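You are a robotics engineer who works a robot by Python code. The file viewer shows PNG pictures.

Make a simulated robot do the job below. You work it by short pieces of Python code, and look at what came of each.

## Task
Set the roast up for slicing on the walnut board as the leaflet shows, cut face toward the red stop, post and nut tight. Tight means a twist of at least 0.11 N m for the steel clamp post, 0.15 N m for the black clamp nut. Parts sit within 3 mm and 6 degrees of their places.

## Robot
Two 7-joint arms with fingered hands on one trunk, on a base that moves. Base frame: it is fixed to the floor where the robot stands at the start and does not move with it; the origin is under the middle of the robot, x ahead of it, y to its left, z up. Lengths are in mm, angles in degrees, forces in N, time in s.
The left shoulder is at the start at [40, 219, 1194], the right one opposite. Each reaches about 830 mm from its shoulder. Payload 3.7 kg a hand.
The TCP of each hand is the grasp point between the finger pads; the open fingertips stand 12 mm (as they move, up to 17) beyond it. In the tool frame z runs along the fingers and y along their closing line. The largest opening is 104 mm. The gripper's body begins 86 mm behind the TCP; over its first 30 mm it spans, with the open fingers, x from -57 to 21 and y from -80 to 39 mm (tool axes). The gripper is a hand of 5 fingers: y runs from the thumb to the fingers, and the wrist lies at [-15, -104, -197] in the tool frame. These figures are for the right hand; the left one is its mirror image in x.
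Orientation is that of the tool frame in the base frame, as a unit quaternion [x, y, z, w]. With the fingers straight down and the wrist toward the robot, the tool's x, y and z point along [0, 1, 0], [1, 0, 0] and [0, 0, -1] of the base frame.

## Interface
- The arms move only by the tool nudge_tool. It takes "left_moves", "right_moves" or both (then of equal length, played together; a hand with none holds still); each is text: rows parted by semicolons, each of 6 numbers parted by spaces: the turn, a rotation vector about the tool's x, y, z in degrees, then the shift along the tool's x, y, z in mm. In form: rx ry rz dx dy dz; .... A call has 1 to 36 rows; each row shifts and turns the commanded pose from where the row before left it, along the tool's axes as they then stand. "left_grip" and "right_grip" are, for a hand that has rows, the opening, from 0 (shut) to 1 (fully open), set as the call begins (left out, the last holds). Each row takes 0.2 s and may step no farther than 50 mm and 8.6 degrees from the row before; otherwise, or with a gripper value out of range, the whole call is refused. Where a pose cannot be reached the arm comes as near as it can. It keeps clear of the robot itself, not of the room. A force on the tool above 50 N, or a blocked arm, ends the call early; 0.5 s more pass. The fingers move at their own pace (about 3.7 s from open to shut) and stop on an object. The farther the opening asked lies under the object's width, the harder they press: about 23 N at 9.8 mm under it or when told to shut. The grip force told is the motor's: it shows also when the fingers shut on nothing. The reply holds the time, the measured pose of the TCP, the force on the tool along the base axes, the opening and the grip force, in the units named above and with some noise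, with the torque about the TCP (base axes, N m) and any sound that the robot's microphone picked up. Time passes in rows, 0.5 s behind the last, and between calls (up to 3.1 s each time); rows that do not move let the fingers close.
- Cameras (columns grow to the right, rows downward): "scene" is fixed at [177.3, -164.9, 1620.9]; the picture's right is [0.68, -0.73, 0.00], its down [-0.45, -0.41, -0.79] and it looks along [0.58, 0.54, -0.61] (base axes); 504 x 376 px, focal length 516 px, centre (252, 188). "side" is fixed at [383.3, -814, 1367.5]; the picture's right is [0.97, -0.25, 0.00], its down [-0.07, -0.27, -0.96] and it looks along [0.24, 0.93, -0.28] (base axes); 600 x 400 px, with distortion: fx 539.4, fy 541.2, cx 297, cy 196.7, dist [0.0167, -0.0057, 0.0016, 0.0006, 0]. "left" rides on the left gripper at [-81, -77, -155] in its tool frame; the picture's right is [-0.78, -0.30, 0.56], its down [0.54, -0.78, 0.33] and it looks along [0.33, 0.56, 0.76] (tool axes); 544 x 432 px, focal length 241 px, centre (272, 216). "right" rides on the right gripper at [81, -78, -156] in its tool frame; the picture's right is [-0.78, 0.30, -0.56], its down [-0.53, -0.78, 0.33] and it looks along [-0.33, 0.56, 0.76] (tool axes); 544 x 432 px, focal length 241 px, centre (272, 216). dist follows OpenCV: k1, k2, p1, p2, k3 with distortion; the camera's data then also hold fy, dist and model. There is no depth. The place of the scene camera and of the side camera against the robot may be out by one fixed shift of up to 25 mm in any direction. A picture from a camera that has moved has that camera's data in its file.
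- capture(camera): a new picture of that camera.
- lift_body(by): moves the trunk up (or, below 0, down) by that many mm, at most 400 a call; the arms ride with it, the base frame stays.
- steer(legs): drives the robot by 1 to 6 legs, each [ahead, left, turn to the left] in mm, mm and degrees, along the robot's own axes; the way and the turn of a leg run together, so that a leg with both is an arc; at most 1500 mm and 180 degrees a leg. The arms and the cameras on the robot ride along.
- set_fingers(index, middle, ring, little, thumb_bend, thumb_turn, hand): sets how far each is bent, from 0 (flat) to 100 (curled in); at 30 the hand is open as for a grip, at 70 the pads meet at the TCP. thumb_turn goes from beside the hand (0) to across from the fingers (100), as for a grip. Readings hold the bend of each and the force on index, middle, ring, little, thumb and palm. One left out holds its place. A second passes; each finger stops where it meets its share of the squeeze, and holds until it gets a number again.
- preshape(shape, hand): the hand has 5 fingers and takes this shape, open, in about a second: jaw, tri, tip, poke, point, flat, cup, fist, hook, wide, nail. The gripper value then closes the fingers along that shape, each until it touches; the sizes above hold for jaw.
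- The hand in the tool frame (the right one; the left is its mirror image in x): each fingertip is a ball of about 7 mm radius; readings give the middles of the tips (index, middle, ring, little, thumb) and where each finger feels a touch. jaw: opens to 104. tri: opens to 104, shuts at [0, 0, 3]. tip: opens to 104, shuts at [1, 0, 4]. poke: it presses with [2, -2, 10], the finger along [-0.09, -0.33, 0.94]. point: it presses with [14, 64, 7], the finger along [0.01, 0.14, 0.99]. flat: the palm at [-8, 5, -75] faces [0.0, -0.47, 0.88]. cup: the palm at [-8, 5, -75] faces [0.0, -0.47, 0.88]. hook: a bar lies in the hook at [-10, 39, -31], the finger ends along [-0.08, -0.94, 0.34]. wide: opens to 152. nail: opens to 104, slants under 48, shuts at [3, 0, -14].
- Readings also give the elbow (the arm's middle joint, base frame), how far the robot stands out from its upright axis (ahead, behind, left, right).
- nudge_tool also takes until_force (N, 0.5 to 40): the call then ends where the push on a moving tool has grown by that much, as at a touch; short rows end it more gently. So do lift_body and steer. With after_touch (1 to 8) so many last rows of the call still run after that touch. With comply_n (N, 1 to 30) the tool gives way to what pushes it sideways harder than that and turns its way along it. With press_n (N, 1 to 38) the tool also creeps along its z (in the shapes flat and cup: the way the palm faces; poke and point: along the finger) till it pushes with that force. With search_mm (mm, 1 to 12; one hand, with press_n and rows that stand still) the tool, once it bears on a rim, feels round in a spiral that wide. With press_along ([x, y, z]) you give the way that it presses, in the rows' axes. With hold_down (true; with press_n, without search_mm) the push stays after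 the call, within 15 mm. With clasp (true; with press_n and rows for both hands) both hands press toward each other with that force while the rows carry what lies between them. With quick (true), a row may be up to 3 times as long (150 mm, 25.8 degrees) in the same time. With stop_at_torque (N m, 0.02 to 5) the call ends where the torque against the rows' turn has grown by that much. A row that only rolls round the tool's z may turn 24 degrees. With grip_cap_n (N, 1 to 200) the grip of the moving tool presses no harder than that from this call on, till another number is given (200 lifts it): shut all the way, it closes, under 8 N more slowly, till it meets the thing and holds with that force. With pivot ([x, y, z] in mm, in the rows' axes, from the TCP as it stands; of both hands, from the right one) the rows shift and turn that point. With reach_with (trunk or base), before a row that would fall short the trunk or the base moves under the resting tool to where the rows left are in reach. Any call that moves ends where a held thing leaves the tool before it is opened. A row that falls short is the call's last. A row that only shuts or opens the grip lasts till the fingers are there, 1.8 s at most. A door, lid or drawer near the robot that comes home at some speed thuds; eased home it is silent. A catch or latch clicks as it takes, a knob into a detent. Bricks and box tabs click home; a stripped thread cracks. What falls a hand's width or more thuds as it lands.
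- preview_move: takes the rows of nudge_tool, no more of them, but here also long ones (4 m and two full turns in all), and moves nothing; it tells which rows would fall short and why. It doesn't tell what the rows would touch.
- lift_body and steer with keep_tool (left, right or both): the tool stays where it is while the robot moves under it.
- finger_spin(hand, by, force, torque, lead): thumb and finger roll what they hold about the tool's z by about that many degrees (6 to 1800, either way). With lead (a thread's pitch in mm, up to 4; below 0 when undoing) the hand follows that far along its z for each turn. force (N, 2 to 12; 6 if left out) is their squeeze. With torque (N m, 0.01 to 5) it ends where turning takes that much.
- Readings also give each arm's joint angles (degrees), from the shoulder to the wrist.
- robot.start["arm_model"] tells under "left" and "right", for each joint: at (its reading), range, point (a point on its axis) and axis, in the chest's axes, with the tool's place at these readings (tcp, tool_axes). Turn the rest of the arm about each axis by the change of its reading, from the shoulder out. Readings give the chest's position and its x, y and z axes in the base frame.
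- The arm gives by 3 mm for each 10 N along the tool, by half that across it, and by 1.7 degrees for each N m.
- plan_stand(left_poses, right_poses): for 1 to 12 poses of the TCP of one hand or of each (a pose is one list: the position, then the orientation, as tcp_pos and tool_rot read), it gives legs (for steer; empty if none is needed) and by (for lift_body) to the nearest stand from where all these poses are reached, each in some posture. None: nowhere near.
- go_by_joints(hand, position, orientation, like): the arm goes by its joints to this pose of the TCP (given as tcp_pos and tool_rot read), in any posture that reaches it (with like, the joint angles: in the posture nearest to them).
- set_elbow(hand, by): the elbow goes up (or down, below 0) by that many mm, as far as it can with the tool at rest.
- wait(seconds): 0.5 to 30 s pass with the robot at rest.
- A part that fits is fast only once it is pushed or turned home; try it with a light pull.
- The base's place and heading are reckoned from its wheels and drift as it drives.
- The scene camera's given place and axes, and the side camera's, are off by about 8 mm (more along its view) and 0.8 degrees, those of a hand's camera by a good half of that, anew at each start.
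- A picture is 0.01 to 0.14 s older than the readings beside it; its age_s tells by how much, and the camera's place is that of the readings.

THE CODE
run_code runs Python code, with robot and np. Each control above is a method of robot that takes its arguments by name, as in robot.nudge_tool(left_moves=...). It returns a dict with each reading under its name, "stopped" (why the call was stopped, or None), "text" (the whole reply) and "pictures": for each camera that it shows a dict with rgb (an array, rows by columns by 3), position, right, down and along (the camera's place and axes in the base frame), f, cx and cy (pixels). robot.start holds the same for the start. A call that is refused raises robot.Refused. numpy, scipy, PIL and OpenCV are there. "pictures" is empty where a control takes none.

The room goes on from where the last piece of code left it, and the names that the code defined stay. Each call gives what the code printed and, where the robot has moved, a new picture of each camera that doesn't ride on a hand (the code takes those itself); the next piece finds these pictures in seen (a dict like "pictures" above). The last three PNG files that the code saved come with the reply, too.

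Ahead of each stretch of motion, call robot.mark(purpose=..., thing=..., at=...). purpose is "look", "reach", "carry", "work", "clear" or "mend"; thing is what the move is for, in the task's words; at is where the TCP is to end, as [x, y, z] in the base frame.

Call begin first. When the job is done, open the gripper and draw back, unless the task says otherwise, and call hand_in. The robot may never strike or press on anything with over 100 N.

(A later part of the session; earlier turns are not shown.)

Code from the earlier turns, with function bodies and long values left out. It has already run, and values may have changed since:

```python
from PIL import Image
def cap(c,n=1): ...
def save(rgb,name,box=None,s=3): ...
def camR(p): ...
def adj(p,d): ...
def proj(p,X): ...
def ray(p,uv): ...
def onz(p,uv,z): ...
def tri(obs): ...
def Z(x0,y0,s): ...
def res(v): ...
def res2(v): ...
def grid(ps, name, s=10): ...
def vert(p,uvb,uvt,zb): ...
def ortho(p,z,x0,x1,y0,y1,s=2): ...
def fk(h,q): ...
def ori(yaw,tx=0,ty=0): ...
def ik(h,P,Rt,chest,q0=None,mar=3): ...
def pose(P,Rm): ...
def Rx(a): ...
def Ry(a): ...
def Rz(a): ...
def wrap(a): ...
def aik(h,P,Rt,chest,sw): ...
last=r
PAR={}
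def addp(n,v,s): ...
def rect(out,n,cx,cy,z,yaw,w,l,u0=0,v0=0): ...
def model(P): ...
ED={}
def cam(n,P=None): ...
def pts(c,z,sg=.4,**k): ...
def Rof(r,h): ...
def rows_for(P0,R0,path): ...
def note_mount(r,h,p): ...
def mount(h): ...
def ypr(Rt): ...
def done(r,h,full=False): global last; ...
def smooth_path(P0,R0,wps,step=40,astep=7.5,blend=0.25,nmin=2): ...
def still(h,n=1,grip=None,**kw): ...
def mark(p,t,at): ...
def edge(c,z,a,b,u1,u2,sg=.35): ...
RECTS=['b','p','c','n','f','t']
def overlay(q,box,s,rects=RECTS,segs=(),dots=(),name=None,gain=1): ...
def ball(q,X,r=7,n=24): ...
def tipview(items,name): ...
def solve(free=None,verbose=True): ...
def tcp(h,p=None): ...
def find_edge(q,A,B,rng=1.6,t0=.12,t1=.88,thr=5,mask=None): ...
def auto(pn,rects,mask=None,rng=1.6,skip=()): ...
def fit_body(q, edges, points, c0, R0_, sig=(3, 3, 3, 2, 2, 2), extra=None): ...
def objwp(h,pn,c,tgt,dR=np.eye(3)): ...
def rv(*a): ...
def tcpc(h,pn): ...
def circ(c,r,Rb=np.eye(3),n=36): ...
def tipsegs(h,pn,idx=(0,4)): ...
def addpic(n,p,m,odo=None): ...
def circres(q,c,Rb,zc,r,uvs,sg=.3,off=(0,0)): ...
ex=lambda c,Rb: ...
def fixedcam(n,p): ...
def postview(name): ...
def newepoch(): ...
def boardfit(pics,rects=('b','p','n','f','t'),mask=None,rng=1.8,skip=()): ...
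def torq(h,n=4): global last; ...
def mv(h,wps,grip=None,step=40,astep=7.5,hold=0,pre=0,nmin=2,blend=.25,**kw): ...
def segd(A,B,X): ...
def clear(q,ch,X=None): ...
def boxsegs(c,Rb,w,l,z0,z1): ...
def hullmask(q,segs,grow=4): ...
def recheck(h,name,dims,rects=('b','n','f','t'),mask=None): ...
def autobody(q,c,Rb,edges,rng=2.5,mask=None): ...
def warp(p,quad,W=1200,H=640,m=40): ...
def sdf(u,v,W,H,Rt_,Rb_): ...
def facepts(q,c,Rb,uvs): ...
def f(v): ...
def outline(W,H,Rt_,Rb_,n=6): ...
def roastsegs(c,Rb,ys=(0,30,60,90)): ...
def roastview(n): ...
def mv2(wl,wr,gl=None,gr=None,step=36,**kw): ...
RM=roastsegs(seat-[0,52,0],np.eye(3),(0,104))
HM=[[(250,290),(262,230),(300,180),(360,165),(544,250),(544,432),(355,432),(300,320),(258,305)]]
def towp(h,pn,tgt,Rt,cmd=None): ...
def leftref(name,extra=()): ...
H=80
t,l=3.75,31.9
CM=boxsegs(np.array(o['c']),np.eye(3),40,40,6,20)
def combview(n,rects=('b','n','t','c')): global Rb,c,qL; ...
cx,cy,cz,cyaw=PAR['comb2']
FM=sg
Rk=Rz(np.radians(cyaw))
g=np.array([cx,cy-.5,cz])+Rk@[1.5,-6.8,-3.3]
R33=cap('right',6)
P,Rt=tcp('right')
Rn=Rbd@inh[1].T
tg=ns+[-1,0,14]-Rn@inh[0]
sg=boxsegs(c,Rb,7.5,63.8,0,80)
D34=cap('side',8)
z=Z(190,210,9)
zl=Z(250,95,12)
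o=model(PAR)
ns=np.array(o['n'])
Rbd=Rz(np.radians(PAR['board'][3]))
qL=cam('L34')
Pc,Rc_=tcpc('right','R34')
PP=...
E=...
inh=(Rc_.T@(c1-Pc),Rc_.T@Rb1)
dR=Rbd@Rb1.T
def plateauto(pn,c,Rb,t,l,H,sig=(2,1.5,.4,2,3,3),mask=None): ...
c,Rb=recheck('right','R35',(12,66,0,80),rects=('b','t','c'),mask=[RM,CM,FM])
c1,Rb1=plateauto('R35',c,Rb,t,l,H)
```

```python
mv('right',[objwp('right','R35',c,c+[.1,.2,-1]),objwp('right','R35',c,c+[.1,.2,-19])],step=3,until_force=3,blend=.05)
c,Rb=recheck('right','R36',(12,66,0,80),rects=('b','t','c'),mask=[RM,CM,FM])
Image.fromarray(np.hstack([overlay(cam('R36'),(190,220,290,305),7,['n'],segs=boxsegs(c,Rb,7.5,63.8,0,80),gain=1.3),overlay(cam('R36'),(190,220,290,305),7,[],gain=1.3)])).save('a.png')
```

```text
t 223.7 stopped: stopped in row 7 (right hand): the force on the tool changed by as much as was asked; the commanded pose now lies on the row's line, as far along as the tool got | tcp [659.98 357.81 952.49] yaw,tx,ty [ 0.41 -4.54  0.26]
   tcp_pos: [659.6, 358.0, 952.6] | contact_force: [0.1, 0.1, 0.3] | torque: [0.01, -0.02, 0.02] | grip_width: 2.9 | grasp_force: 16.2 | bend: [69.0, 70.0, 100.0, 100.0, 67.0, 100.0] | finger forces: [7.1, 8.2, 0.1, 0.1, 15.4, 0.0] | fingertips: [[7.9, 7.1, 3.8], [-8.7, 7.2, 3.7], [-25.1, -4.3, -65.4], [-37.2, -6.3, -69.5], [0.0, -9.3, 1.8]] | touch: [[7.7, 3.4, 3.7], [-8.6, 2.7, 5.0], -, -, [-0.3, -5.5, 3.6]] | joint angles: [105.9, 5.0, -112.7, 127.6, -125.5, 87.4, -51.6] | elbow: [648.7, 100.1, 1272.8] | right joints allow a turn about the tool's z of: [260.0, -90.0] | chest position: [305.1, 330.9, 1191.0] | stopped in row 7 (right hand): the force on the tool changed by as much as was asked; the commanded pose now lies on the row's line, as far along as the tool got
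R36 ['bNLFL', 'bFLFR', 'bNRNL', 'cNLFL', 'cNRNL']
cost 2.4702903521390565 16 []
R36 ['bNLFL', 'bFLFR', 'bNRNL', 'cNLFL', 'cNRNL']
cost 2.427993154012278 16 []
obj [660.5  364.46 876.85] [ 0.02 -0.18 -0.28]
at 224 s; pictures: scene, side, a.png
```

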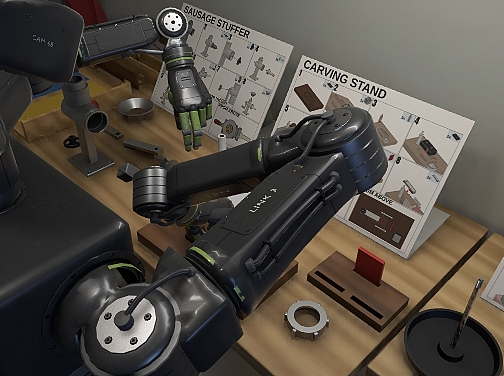

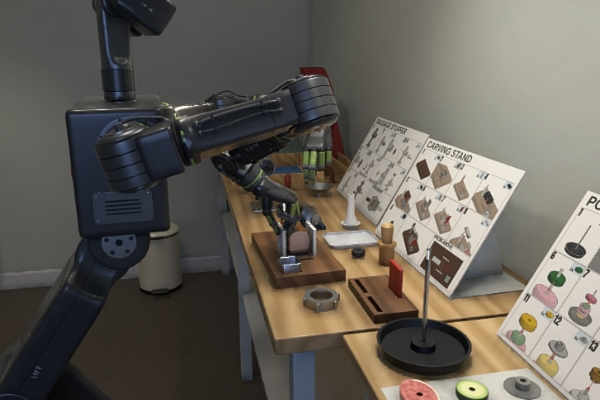

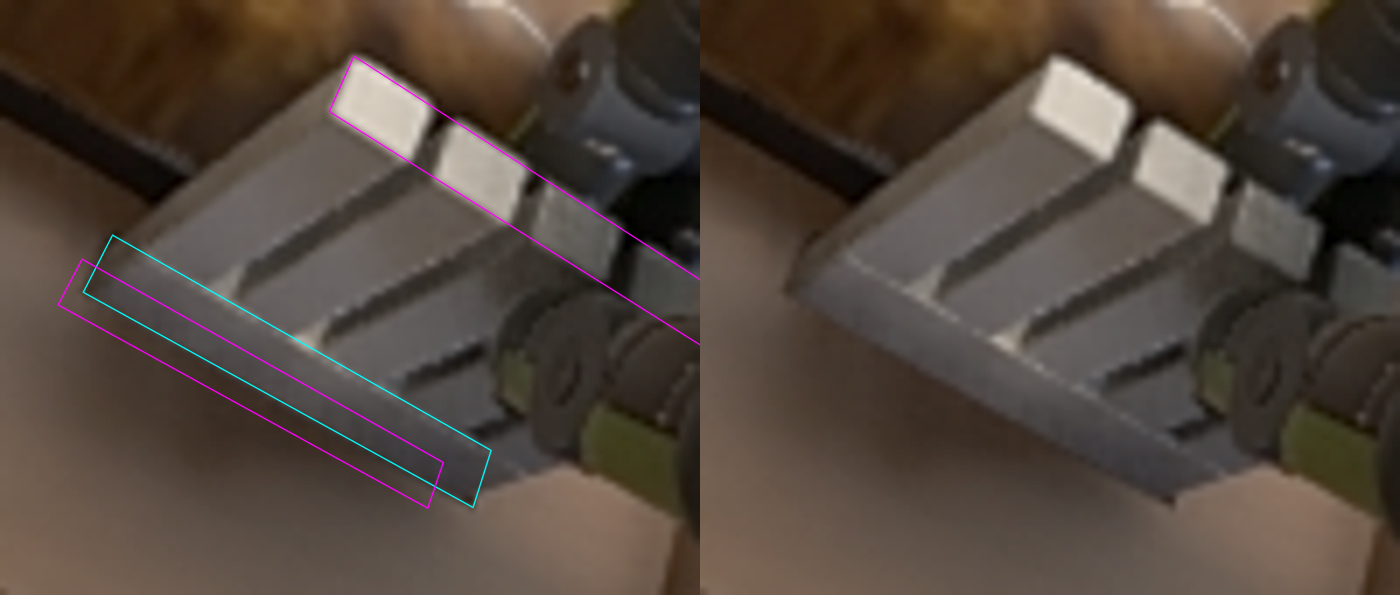

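```python
P,Rt=tcp('right');cx,cy,cz,cyaw=PAR['red']
mark('clear','second white comb',P+[-2,0,40])
mv('right',[(P+[-2.2,0,.8],Rt)],grip=14,step=2,hold=1)
mark('reach','red stop',[cx,cy,cz-4]);P,Rt=tcp('right')
mv('right',[(P+[0,0,60],Rt),([cx-20,cy+30,1005],ori(cyaw)),([cx+1.5,cy,cz+22],ori(cyaw))],step=32,blend=.2,hold=1)
R37=cap('right',6);addpic('R37',R37,'mR');auto('R37',('b','rk'),HM,2.2);solve(free=['eR37']);print(tcpc('right','R37')[0],PAR['red'])
overlay(cam('R37'),(160,200,330,330),6,RECTS+['rk','red'],name='a.png',gain=1.3)
NM=boxsegs(ns-[0,0,14],Rbd,7.5,63.8,14,80);FM=boxsegs(np.array(o['f'])-[0,0,14],Rbd,7.5,63.8,14,80);qL=leftref('L37',[FM,NM]);sg=NM+FM
Image.fromarray(np.hstack([overlay(qL,(225,95,320,195),7,['f'],segs=sg,gain=1.5),overlay(qL,(225,95,320,195),7,[],gain=1.5)])).save('b.png')
```

```text
t 225.3 stopped: None | tcp [657.58 357.76 954.12] yaw,tx,ty [ 0.4  -4.57  0.24]
   tcp_pos: [658.3, 357.7, 954.5] | contact_force: [-1.2, 0.1, 0.4] | torque: [0.02, 0.01, -0.03] | grip_width: 12.5 | grasp_force: 0.0 | bend: [65.0, 65.0, 100.0, 100.0, 65.0, 100.0] | finger forces: [0.8, 0.9, 0.0, 0.1, 0.0, 0.1] | fingertips: [[8.2, 13.7, 4.5], [-8.7, 12.9, 4.3], [-25.1, -4.3, -65.4], [-37.2, -6.3, -69.5], [-0.4, -13.6, 2.8]] | touch: [[7.4, 19.3, 9.4], [-10.8, 20.9, 7.6], -, -, -] | joint angles: [106.1, 4.9, -112.5, 128.0, -125.3, 87.8, -51.3] | elbow: [649.2, 102.3, 1271.4] | right joints allow a turn about the tool's z of: [260.0, -90.0] | chest position: [304.9, 330.8, 1191.0]
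t 229.1 stopped: None | tcp [845.65 118.34 958.76] yaw,tx,ty [-2.93 -0.07  0.23]
   tcp_pos: [845.7, 117.8, 959.3] | contact_force: [-0.4, 0.0, -0.2] | torque: [-0.01, 0.01, -0.02] | grip_width: 14.5 | grasp_force: 0.0 | bend: [64.0, 65.0, 95.0, 96.0, 64.0, 100.0] | finger forces: [0.0, 0.0, 0.1, 0.0, 0.0, 0.0] | fingertips: [[8.2, 13.7, 4.5], [-8.2, 13.9, 4.1], [-24.9, -7.2, -54.2], [-35.8, -8.1, -61.8], [0.7, -15.0, 3.0]] | joint angles: [106.8, 47.1, -118.7, 106.5, -121.5, 56.1, -104.0] | elbow: [562.9, -110.7, 1249.8] | right joints allow a turn about the tool's z of: [310.0, -40.0] | chest position: [305.1, 330.4, 1191.6]
R37 ['bFRNR', 'rkNLFL', 'rkFLFR', 'rkFRNR', 'rkNRNL']
eR37 [ 0.48  0.05  0.1   0.06 -0.05 -0.01] +- [0.31 0.27 0.26 0.06 0.06 0.07]
cost 2.8609241786934794 26 []
[845.88 118.64 958.34] [842.67 118.68 938.64  -3.27]
L37 ['bNLFL', 'bFLFR', 'bNRNL']
cost 2.541996267027292 32 []
L37 ['bNLFL', 'bFLFR', 'bNRNL']
cost 2.6017738300457385 32 []
at 229 s; pictures: scene, side, a.png, b.png
```

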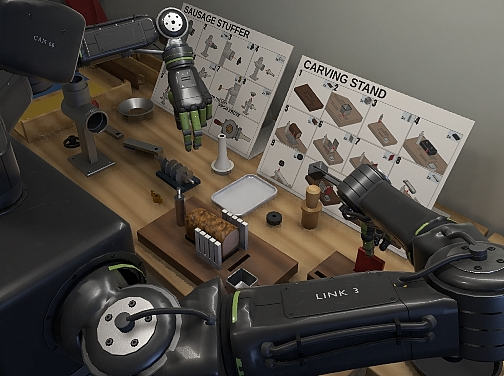

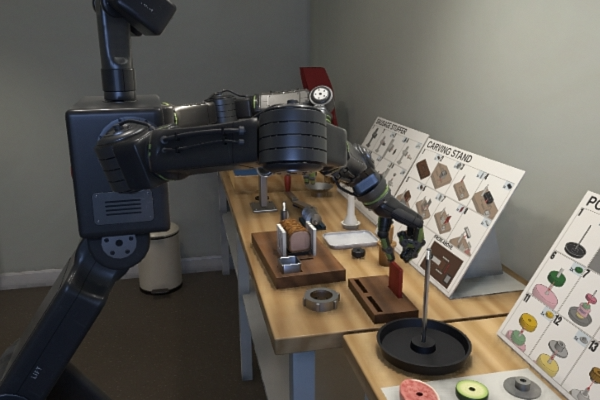

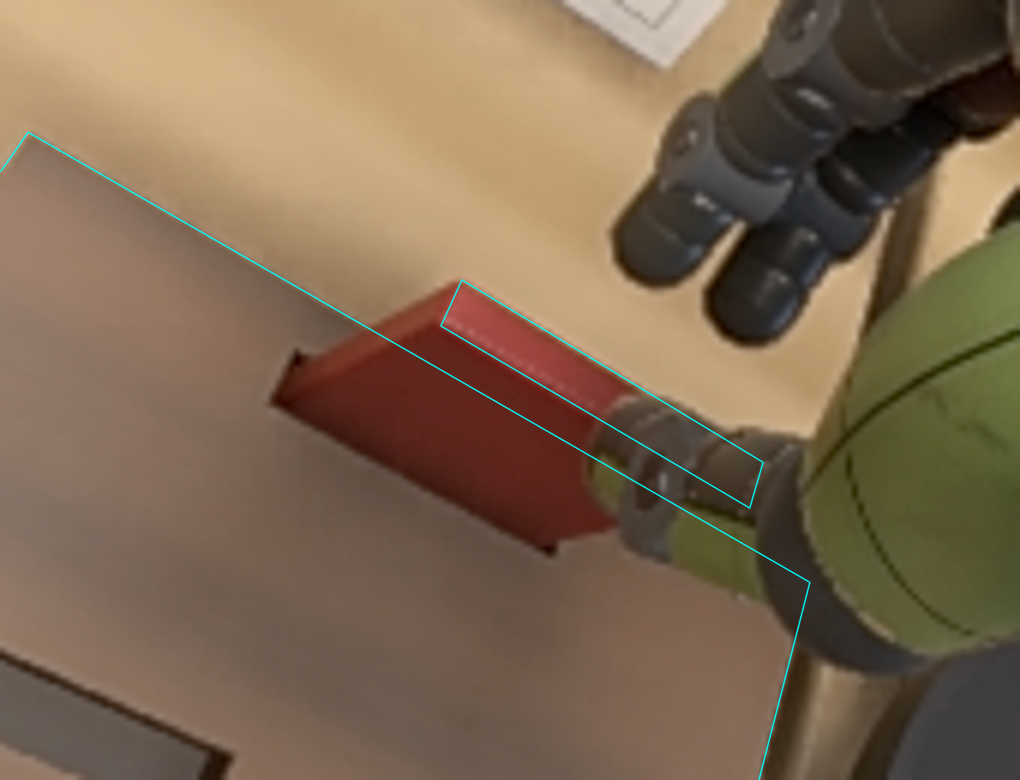

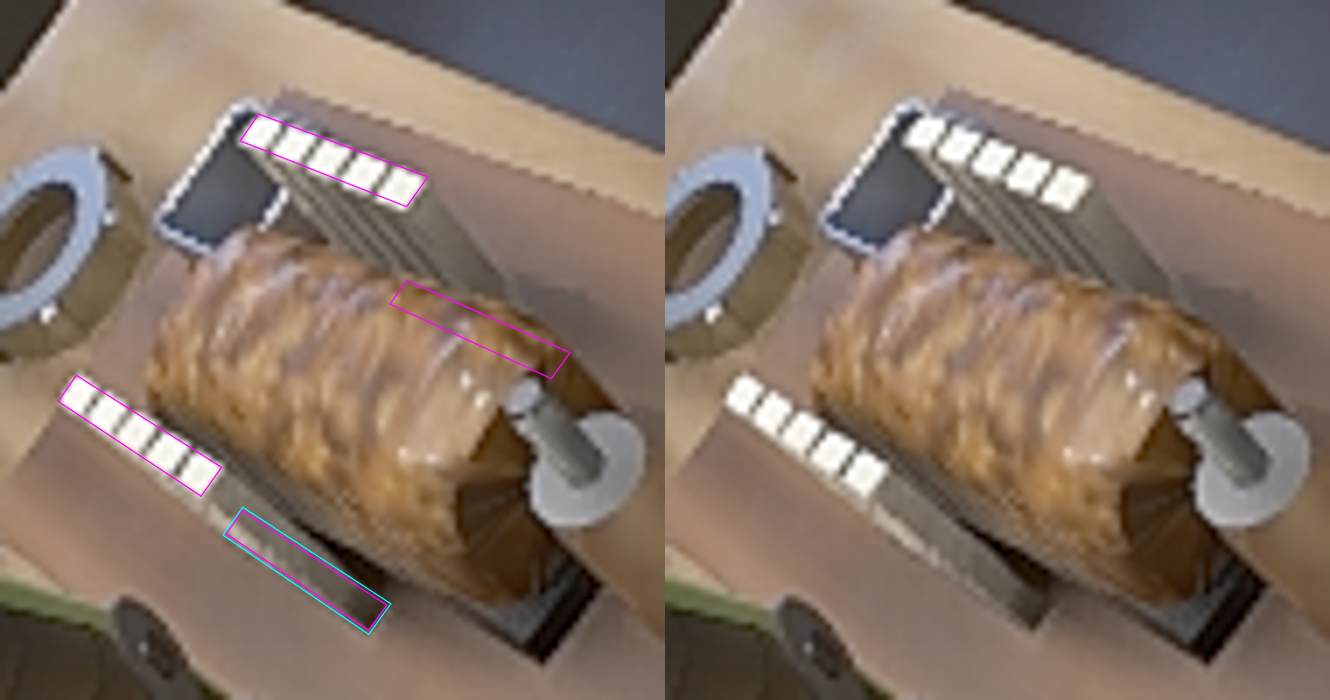

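```python
Rk=Rz(np.radians(cyaw));g=np.array([cx,cy,cz])+Rk@[1.2,0,-3.5];HR=73
mv('right',[towp('right','R37',g+[0,0,14],ori(cyaw),[cx+1.5,cy,cz+22]),towp('right','R37',g,ori(cyaw),[cx+1.5,cy,cz+22])],step=8,grip=24)
still('right',1,grip=0,grip_cap_n=16)
R38=cap('right',6);addpic('R38',R38,'mR');auto('R38',('b','rk'),HM,2.2);solve(free=['eR38'],verbose=False)
P,Rt=tcp('right');Pc,Rc_=tcpc('right','R38');print(Pc,g)
inh=(Rc_.T@(np.array([cx,cy,cz-HR])-Pc),Rc_.T@Rk);ts=np.array(o['t']);Rts=Rbd@Rz(np.pi/2)
Rn=Rts@inh[1].T;tg=ts+[0,-1,14]-Rn@inh[0]
print(robot.preview_move(right_moves=rows_for(P,Rt,[(P+[0,0,85],Rt),(tg+[4,-10,55],Rn),(tg-[0,0,28],Rn)]))['text'])
mark('carry','red stop',tg-[0,0,28])
mv('right',[(P+[0,0,85],Rt),(tg+[4,-10,55],Rn),(tg,Rn)],step=28,blend=.22,hold=2)
c,Rb=recheck('right','R39',(16,60,0,HR),rects=('b','t'),mask=[RM,CM,FM,NM])
sg=boxsegs(c,Rb,7.5,55.4,0,HR);qL=leftref('L39',[sg,FM,NM])
overlay(cam('R39'),(190,210,320,320),9,[],name='a.png',gain=1.5);overlay(cam('R39'),(0,0,544,432),2,segs=sg+NM+FM,name='b.png')
D39=cap('side',8)
Image.fromarray(np.hstack([overlay(qL,(215,95,285,155),12,[],gain=1.5),overlay(fixedcam('D',D39),(280,208,320,268),12,['t'],segs=sg,gain=1.5)])).save('c.png')
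```

```text
t 230.4 stopped: None | tcp [843.89 119.55 934.69] yaw,tx,ty [-3.43  0.43 -0.14]
   tcp_pos: [844.3, 119.5, 934.9] | contact_force: [-0.4, 0.6, 0.5] | torque: [0.0, -0.01, 0.03] | grip_width: 25.1 | grasp_force: 0.0 | bend: [61.0, 61.0, 95.0, 96.0, 60.0, 100.0] | finger forces: [0.0, 0.0, 0.1, 0.1, 0.0, 0.0] | fingertips: [[8.8, 19.1, 3.8], [-9.4, 19.2, 4.5], [-24.9, -7.2, -54.2], [-35.8, -8.1, -61.8], [0.2, -20.1, 3.4]] | joint angles: [103.8, 46.2, -119.3, 106.1, -124.9, 55.7, -101.1] | elbow: [569.5, -108.8, 1238.6] | right joints allow a turn about the tool's z of: [300.0, -30.0] | chest position: [305.2, 330.5, 1191.6]
t 232.5 stopped: None | tcp [843.6  118.45 934.49] yaw,tx,ty [-3.49  0.31 -0.14]
   tcp_pos: [843.3, 117.9, 934.5] | contact_force: [0.2, 0.0, -0.8] | mean force: [0.02, -0.08, 0.25] | torque: [0.01, -0.02, -0.05] | grip_width: 5.0 | grasp_force: 15.5 | bend: [70.0, 70.0, 99.0, 100.0, 66.0, 100.0] | finger forces: [6.8, 6.5, 0.0, 0.0, 13.1, 0.0] | fingertips: [[9.1, 7.2, 3.4], [-7.3, 6.9, 3.3], [-25.0, -6.7, -60.6], [-35.6, -6.5, -67.3], [0.0, -10.7, 2.5]] | touch: [[8.6, 2.0, 4.4], [-7.1, 2.0, 3.2], -, -, [0.2, -6.2, 2.1]] | joint angles: [103.7, 46.3, -119.3, 106.1, -125.0, 55.6, -101.1] | elbow: [569.5, -108.8, 1238.6] | right joints allow a turn about the tool's z of: [300.0, -30.0] | chest position: [305.2, 330.5, 1191.6]
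R38 ['bFRNR', 'rkNLFL', 'rkFLFR', 'rkFRNR', 'rkNRNL']
cost 5.259714969048724 42 []
[843.71 119.35 934.03] [843.87 118.61 935.14]
right hand would fall short: row 2, 3 (row 2: joint 7 at its end (1 is at the shoulder); short by 75.0 mm and 29.0 degrees; another posture of the arm reaches the last pose; with reach_with the robot looks for a place from which the rows are in reach)
right fingertips at the last pose, as now bent (base frame): [[688.0, 325.0, 939.0], [705.0, 325.0, 940.0], [722.0, 311.0, 1004.0], [733.0, 311.0, 1010.0], [697.0, 307.0, 941.0]]
t 235.7 stopped: None | tcp [ 744.7   249.88 1023.88] yaw,tx,ty [60.39  0.3  -0.23]
   tcp_pos: [745.1, 249.1, 1023.4] | contact_force: [-0.7, 0.5, -0.4] | torque: [-0.03, 0.01, -0.03] | grip_width: 4.9 | grasp_force: 16.3 | bend: [70.0, 70.0, 100.0, 100.0, 66.0, 100.0] | finger forces: [6.6, 6.7, 0.0, 0.1, 13.0, 0.0] | fingertips: [[9.1, 7.2, 3.4], [-7.3, 6.9, 3.3], [-25.1, -6.1, -64.3], [-37.2, -5.9, -70.7], [0.0, -10.7, 2.5]] | touch: [[9.0, 2.3, 3.1], [-7.8, 2.7, 3.3], -, -, [0.3, -6.1, 2.0]] | joint angles: [100.4, 47.1, -96.8, 114.4, -88.5, 51.4, -171.9] | elbow: [566.6, -106.8, 1233.0] | right hand out of reach, approached as far as the arm can: row 13 (row 13: joint 7 at its end (1 is at the shoulder); short by 12.0 mm and 5.0 degrees) | right joints allow a turn about the tool's z of: [360.0, 0.0] | chest position: [305.6, 329.4, 1192.3]
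R39 ['bNLFL', 'bFLFR', 'bFRNR', 'bNRNL', 'tNLFL', 'tFLFR', 'tFRNR', 'tNRNL']
cost 4.720637515725297 22 []
R39 ['bNLFL', 'bFLFR', 'bFRNR', 'bNRNL', 'tNLFL', 'tFLFR', 'tFRNR', 'tNRNL']
cost 4.7457846337732 22 []
obj [744.62 247.82 955.89] [-0.14 -0.07 60.56]
L39 ['bNLFL', 'bFLFR', 'bNRNL']
cost 3.1021278453439054 28 []
L39 ['bNLFL', 'bFLFR', 'bNRNL']
cost 3.2387376861253627 28 []
at 236 s; pictures: scene, side, a.png, b.png, c.png
```

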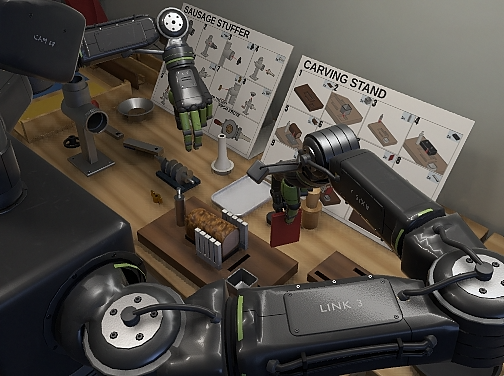

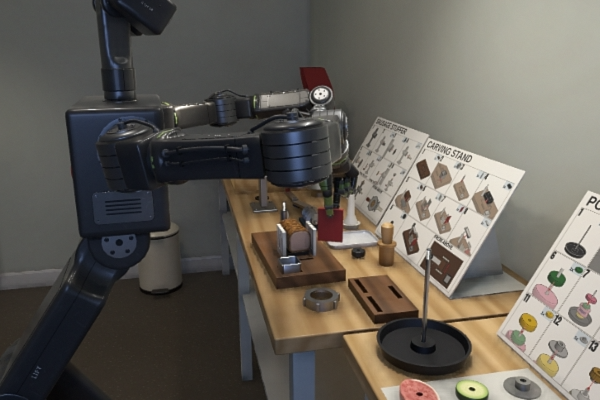

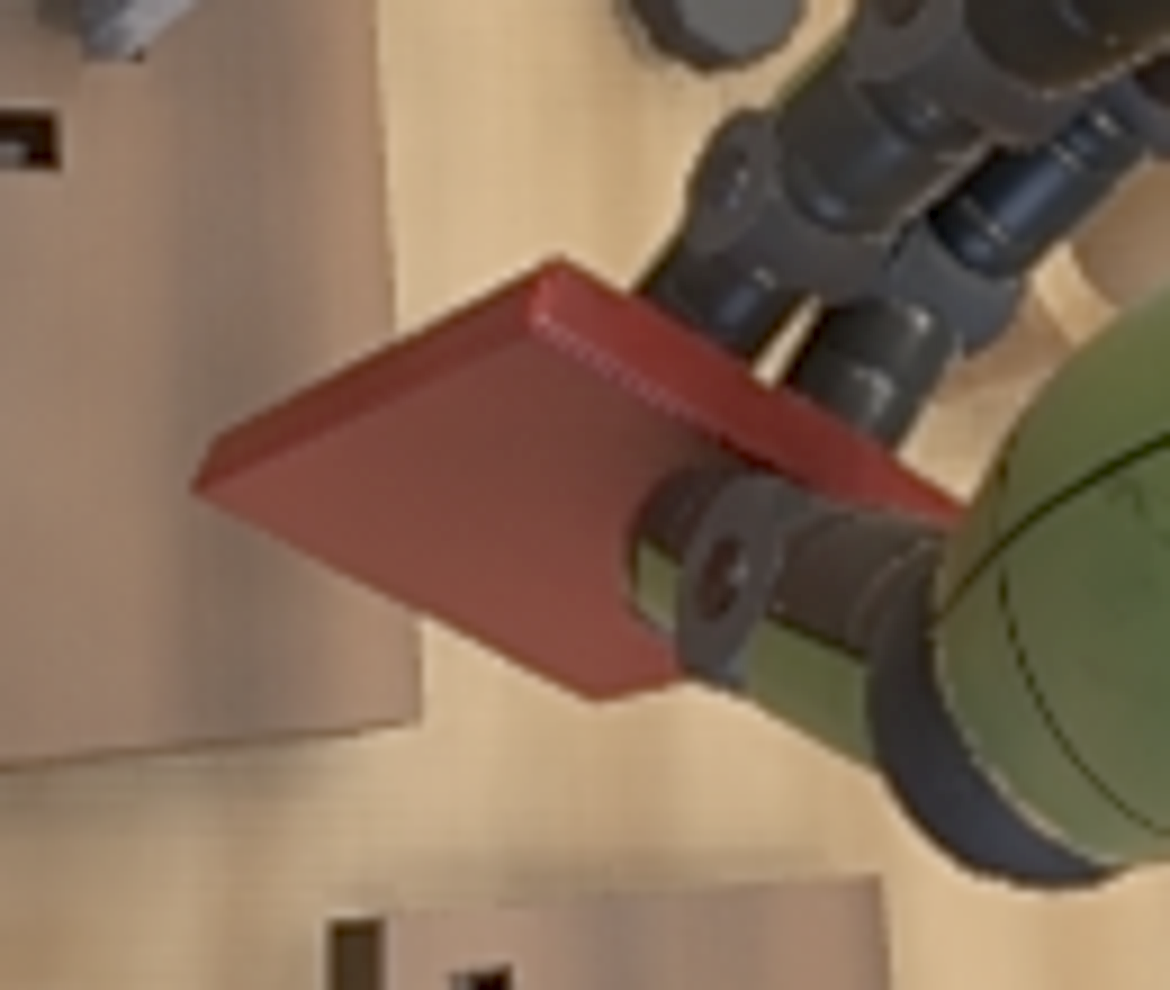

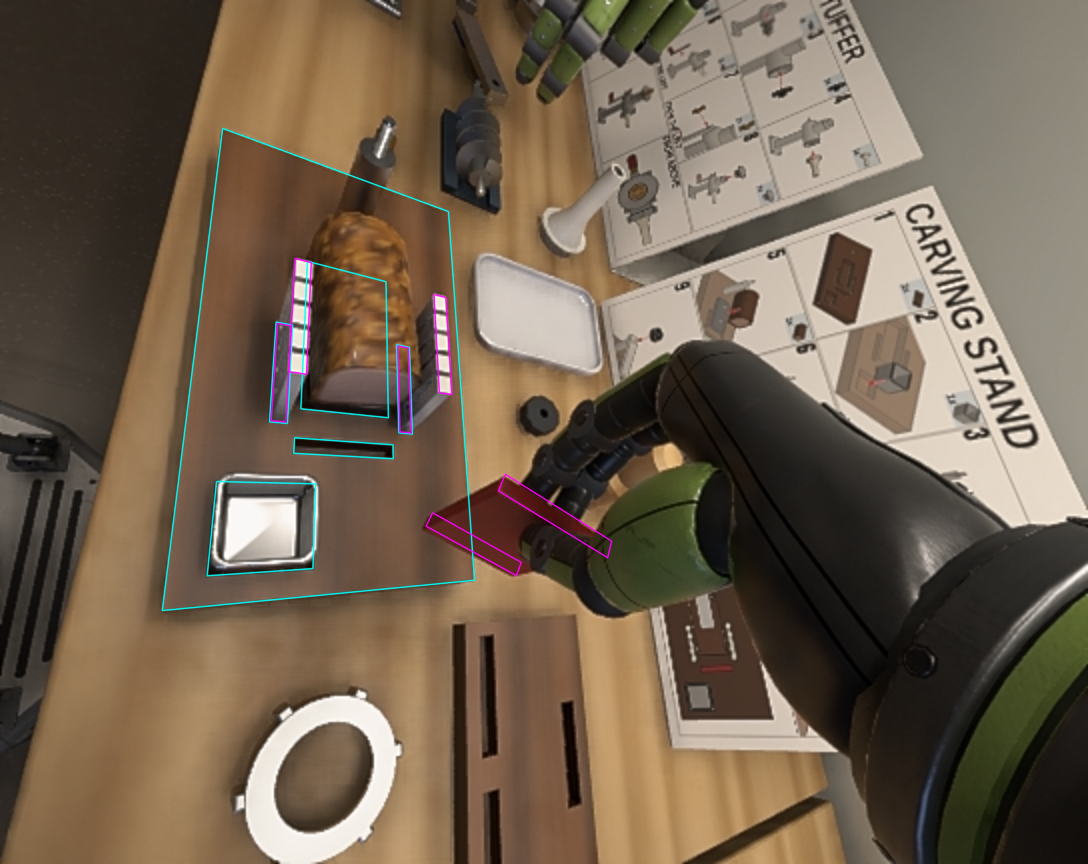

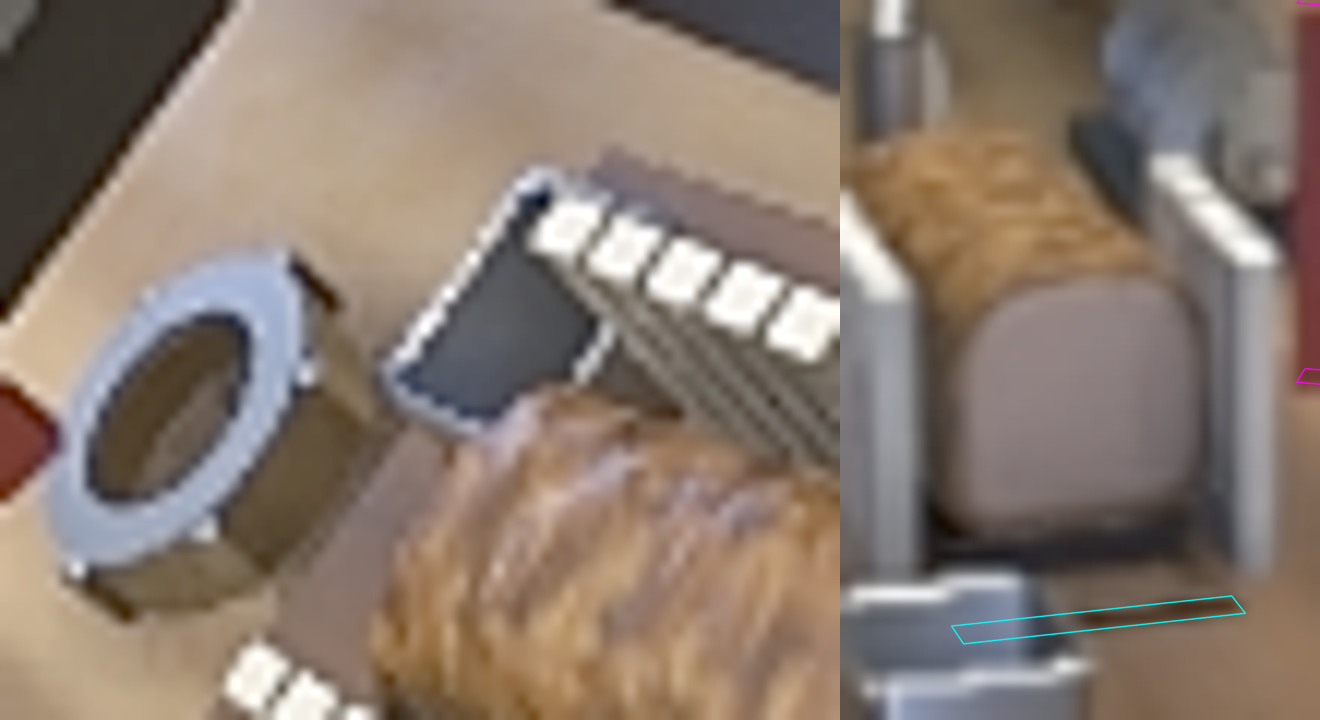

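```python
ch=np.array(last['chest position'])
for yaw in(90,-90):
  for zz in(1000,944):
    for sw in(20,40,60,80,100,120,140):
        print(yaw,zz,sw,[(q.round(),round(m)) for q,m in aik('right',[697,318,zz],ori(yaw),ch,sw)])
P,Rt=tcp('right')
print(robot.preview_move(right_moves=rows_for(P,Rt,[([720,280,1025],ori(-15)),([698,312,1020],ori(-90)),([697,316,944],ori(-90))]))['text'])
```

```text
90 1000 20 [(array([  42.,    5.,  -25.,  110.,   62., -113.,  -27.]), 2), (array([  42.,    5.,  -25.,  110., -118.,  113.,  153.]), 2)]
90 1000 40 [(array([ 51.,  18., -39., 110.,  75., -97., -21.]), 18), (array([  51.,   18.,  -39.,  110., -105.,   97.,  159.]), 13)]
90 1000 60 [(array([ 64.,  29., -56., 110.,  85., -80., -18.]), 34), (array([ 64.,  29., -56., 110., -95.,  80., 162.]), 10)]
90 1000 80 [(array([ 81.,  35., -78., 110.,  96., -63., -18.]), 34), (array([ 81.,  35., -78., 110., -84.,  63., 162.]), 10)]
90 1000 100 [(array([ 100.,   35., -102.,  110.,  109.,  -47.,  -23.]), 34), (array([ 100.,   35., -102.,  110.,  -71.,   47.,  157.]), 15)]
90 1000 120 [(array([ 117.,   29., -123.,  110.,  130.,  -32.,  -36.]), 24), (array([ 117.,   29., -123.,  110.,  -50.,   32.,  144.]), 24)]
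90 1000 140 [(array([ 130.,   19., -141.,  110.,  -11.,   23.,  112.]), 6)]
90 944 20 [(array([  35.,    7.,  -26.,  109.,   58., -107.,  -34.]), 8), (array([  35.,    7.,  -26.,  109., -122.,  107.,  146.]), 8)]
90 944 40 [(array([ 44.,  20., -41., 109.,  70., -92., -26.]), 23), (array([  44.,   20.,  -41.,  109., -110.,   92.,  154.]), 18)]
90 944 60 [(array([ 57.,  30., -59., 109.,  80., -76., -22.]), 35), (array([  57.,   30.,  -59.,  109., -100.,   76.,  158.]), 14)]
90 944 80 [(array([ 74.,  35., -81., 109.,  90., -59., -21.]), 35), (array([ 74.,  35., -81., 109., -90.,  59., 159.]), 13)]
90 944 100 [(array([  94.,   35., -104.,  109.,  103.,  -42.,  -23.]), 35), (array([  94.,   35., -104.,  109.,  -77.,   42.,  157.]), 15)]
90 944 120 [(array([ 110.,   28., -125.,  109.,  123.,  -27.,  -35.]), 22), (array([ 110.,   28., -125.,  109.,  -57.,   27.,  145.]), 22)]
90 944 140 [(array([ 122.,   17., -143.,  109.,  -10.,   17.,  107.]), 4)]
-90 1000 20 []
-90 1000 40 []
-90 1000 60 []
-90 1000 80 []
-90 1000 100 []
-90 1000 120 [(array([ 110.,   -4., -111.,   90.,  -71.,  106.,   -4.]), 9)]
-90 1000 140 [(array([ 122.,  -10., -125.,   90.,  122.,  -93.,  169.]), 3), (array([ 122.,  -10., -125.,   90.,  -58.,   93.,  -11.]), 13)]
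-90 944 20 []
-90 944 40 []
-90 944 60 []
-90 944 80 []
-90 944 100 []
-90 944 120 [(array([ 105.,   -6., -116.,   89.,  -75.,  101.,   -3.]), 14)]
-90 944 140 [(array([ 116.,  -13., -129.,   89.,  -62.,   87.,   -8.]), 10)]
every row is in reach
right fingertips at the last pose, as now bent (base frame): [[707.0, 308.0, 940.0], [690.0, 308.0, 941.0], [673.0, 320.0, 1009.0], [661.0, 321.0, 1015.0], [697.0, 326.0, 942.0]]
at 236 s; pictures: scene, side
```

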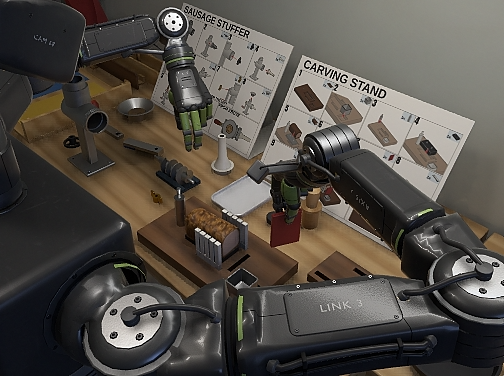

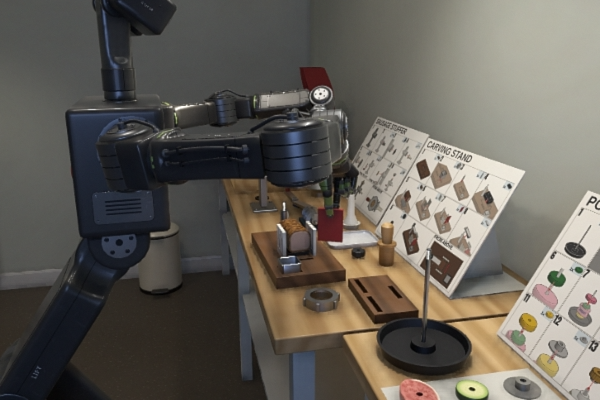

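```python
z=Z(190,210,9);tr,lr=3.75,27.7
def redpts(HR): return [((tr,lr,HR),z(560,253)),((-tr,lr,HR),z(524,326)),((-tr,lr,0),z(187,492)),((tr,lr,0),z(215,436)),((-tr,-lr,0),z(594,706))],[((tr,lr,HR),(tr,-lr,HR),z(635,298),z(955,503)),((-tr,-lr,HR),(-tr,-lr,0),z(615,701),z(680,682))]
for HR in(71,73,75):
    PP,E=redpts(HR);c1,Rb1=fit_body(cam('R39'),E,PP,c+[0,0,73-HR],Rb,(3,3,.4,4,4,4))
HR=73;PP,E=redpts(HR);c1,Rb1=fit_body(cam('R39'),E,PP,c,Rb,(3,3,.4,4,4,4));Pc,Rc_=tcpc('right','R39');inh=(Rc_.T@(c1-Pc),Rc_.T@Rb1)
Rts=Rbd@Rz(-np.pi/2);Rn=Rts@inh[1].T;tg=ts+[0,-1,62]-Rn@inh[0]
mark('carry','red stop',tg-[0,0,76])
mv('right',[(tg,Rn)],step=28,astep=8,hold=1)
c,Rb=recheck('right','R40',(16,60,0,HR),rects=('b','t','c'),mask=[RM,CM,FM,NM])
sg=boxsegs(c,Rb,7.5,55.4,0,HR);qL=leftref('L40',[sg,FM,NM])
overlay(cam('R40'),(190,210,320,320),9,[],segs=sg,name='a.png',gain=1.5);overlay(cam('R40'),(0,0,544,432),2,segs=sg+NM+FM,name='b.png')
D40=cap('side',8)
Image.fromarray(np.hstack([overlay(qL,(200,85,270,145),12,[],segs=sg,gain=1.5),overlay(fixedcam('D',D40),(280,190,325,270),9,['t'],segs=sg,gain=1.5)])).save('c.png')
```

```text
fit [741.22 246.79 957.57] rot [ 0.49  2.28 62.06] sd [0.31 0.18 0.39 0.22 0.24 0.3 ] res [-0.72  1.67  0.31  1.94 -1.07 -0.19  1.07  0.75 -0.75 -0.35 -0.71 -2.07  0.92 -0.07 -1.13 -0.34 -0.81 -0.15  0.56  0.38]
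fit [742.11 247.01 955.62] rot [ 0.31  1.48 61.78] sd [0.31 0.18 0.39 0.21 0.24 0.3 ] res [-0.7   1.72  0.21  1.96 -1.02 -0.17  0.9   0.75 -0.57 -0.32 -0.45 -1.87  0.48 -0.1  -0.83 -0.27 -0.68 -0.09  0.37  0.3 ]
fit [743.   247.23 953.67] rot [ 0.14  0.73 61.51] sd [0.31 0.18 0.39 0.21 0.23 0.3 ] res [-0.68  1.75  0.09  1.97 -0.98 -0.16  0.74  0.74 -0.37 -0.27 -0.19 -1.65  0.02 -0.14 -0.54 -0.2  -0.54 -0.04  0.2   0.24]
fit [742.11 247.01 955.62] rot [ 0.31  1.48 61.78] sd [0.31 0.18 0.39 0.21 0.24 0.3 ] res [-0.7   1.72  0.21  1.96 -1.02 -0.17  0.9   0.75 -0.57 -0.32 -0.45 -1.87  0.48 -0.1  -0.83 -0.27 -0.68 -0.09  0.37  0.3 ]
t 241.1 stopped: None | tcp [ 697.65  314.05 1018.43] yaw,tx,ty [-91.25  -0.84  -1.56]
   tcp_pos: [697.7, 313.8, 1019.0] | contact_force: [-0.6, -0.6, 0.6] | torque: [0.0, -0.01, -0.01] | grip_width: 6.2 | grasp_force: 16.1 | bend: [70.0, 70.0, 100.0, 100.0, 66.0, 100.0] | finger forces: [6.5, 7.4, 0.0, 0.1, 14.0, 0.2] | fingertips: [[9.5, 7.6, 3.9], [-7.3, 6.9, 3.3], [-24.9, -4.4, -64.6], [-37.2, -5.9, -70.7], [0.0, -10.7, 2.5]] | touch: [[9.4, 1.5, 3.2], [-8.3, 2.4, 3.5], -, -, [-0.2, -5.7, 2.2]] | joint angles: [108.1, -1.4, -105.6, 89.0, -72.0, 112.8, -4.0] | elbow: [643.5, 135.2, 1284.0] | right joints allow a turn about the tool's z of: [200.0, -160.0] | chest position: [304.4, 331.5, 1193.2]
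R40 ['bFLFR', 'bFRNR', 'bNRNL', 'tNLFL', 'tFRNR', 'tNRNL']
cost 1.5387168216728282 18 []
R40 ['bFLFR', 'bFRNR', 'bNRNL', 'tNLFL', 'tFRNR', 'tNRNL']
cost 1.6733296549073238 18 []
obj [697.11 315.16 949.86] [ -0.41   0.18 -89.85]
L40 ['bNLFL', 'bNRNL']
cost 2.24379285419046 22 []
L40 ['bNLFL', 'bNRNL']
cost 2.2437841650669865 22 []
at 241 s; pictures: scene, side, a.png, b.png, c.png
```

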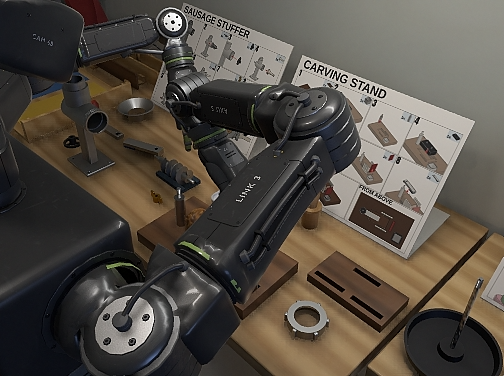

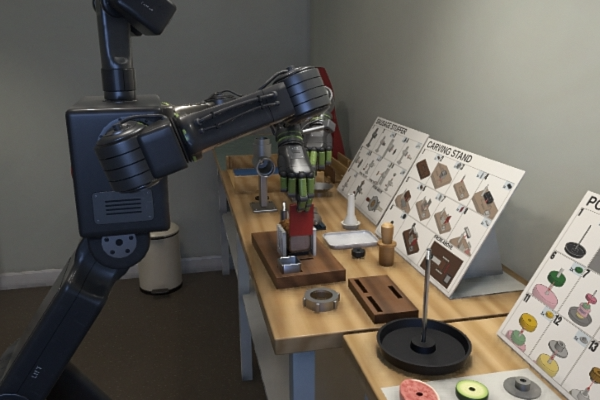

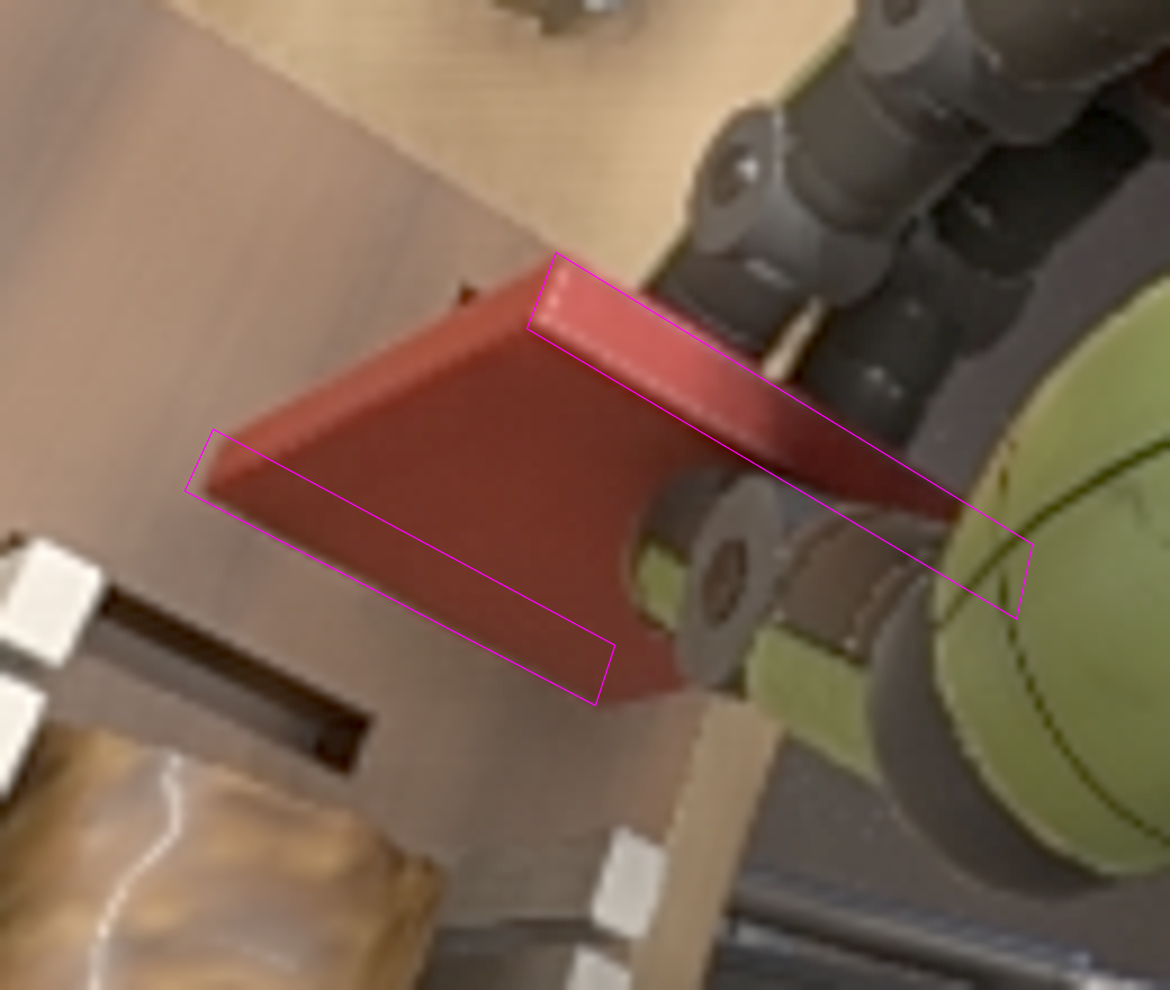

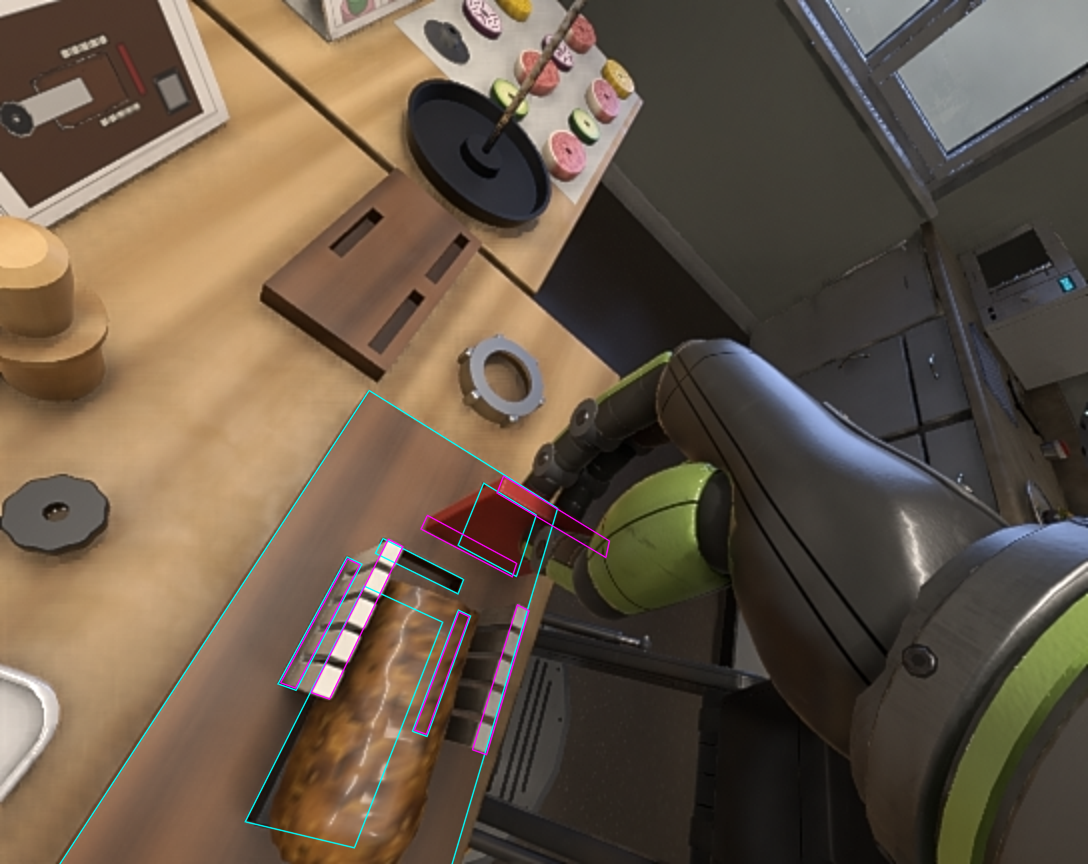

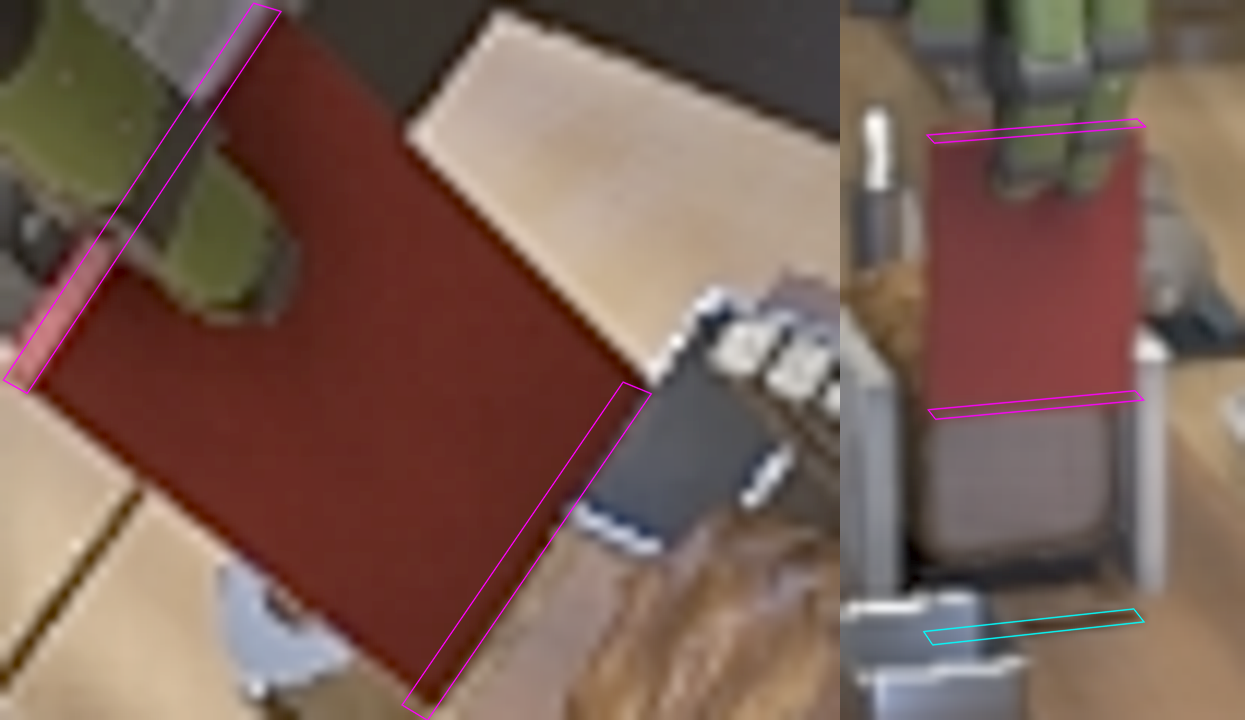

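```python
import inspect
z=Z(190,210,9);zl=Z(200,85,12)
qR=cam('R40');qL=cam('L40')
P_=[((tr,lr,HR),z(560,253)),((-tr,lr,HR),z(526,326)),((-tr,lr,0),z(199,491)),((tr,lr,0),z(227,436)),((-tr,-lr,0),z(605,707)),
((-tr,-lr,0),zl(655,388),qL),((-tr,lr,0),zl(432,712),qL),((-tr,lr,HR),zl(30,388),qL),((-tr,-lr,HR),zl(283,8),qL)]
c1,Rb1=fit_body(qR,[],P_,c,Rb,(3,3,3,3,3,3))
c2,Rb2=fit_body(qR,[],P_[:5],c,Rb,(2,1.5,.5,2,3,3))
c3,Rb3=plateauto('R40',c2,Rb2,tr,lr,HR)
a=overlay(qR,(190,210,310,300),9,rects=(),segs=boxsegs(c1,Rb1,2*tr,2*lr,0,HR),name='a.png')
b=overlay(qL,(200,85,280,160),12,rects=('t',),segs=boxsegs(c1,Rb1,2*tr,2*lr,0,HR),name='b.png')
```

```text
fit [695.66 314.71 949.66] rot [ -1.12   0.69 -90.33] sd [0.26 0.31 0.43 0.29 0.2  0.47] res [-0.24 -0.28  0.99  0.44 -0.65  0.35 -0.48 -1.33  0.42  0.5   0.13 -0.76  0.36  0.21  0.27  0.98 -0.23 -0.09 -0.48 -0.15 -0.07 -0.04  0.26 -0.16]
fit [695.6  314.73 949.75] rot [ -1.23   0.79 -90.27] sd [0.3  0.3  0.48 0.29 0.23 0.51] res [-0.55 -0.34  0.68  0.4  -0.53  0.52 -0.38 -1.17  0.74  0.5  -0.75 -0.28 -0.22 -0.07  0.3  -0.14]
fit [695.23 314.82 949.68] rot [ -0.58   1.2  -89.65] sd [0.51 0.28 0.39 0.27 0.37 0.46] res [-0.63 -0.11  0.36 -0.   -0.5  -0.64  0.06  0.58 -0.48  0.75  0.18  0.4  -0.18  0.06 -0.17  0.34 -0.05  0.21]
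fit [695.29 314.82 949.68] rot [ -0.54   1.17 -89.64] sd [0.51 0.28 0.39 0.27 0.37 0.46] res [-0.57 -0.12  0.4   0.03 -0.31 -0.63  0.3   0.29 -0.51  0.75  0.22  0.22 -0.16  0.06 -0.16  0.34 -0.07  0.21]
at 241 s; pictures: a.png, b.png
```

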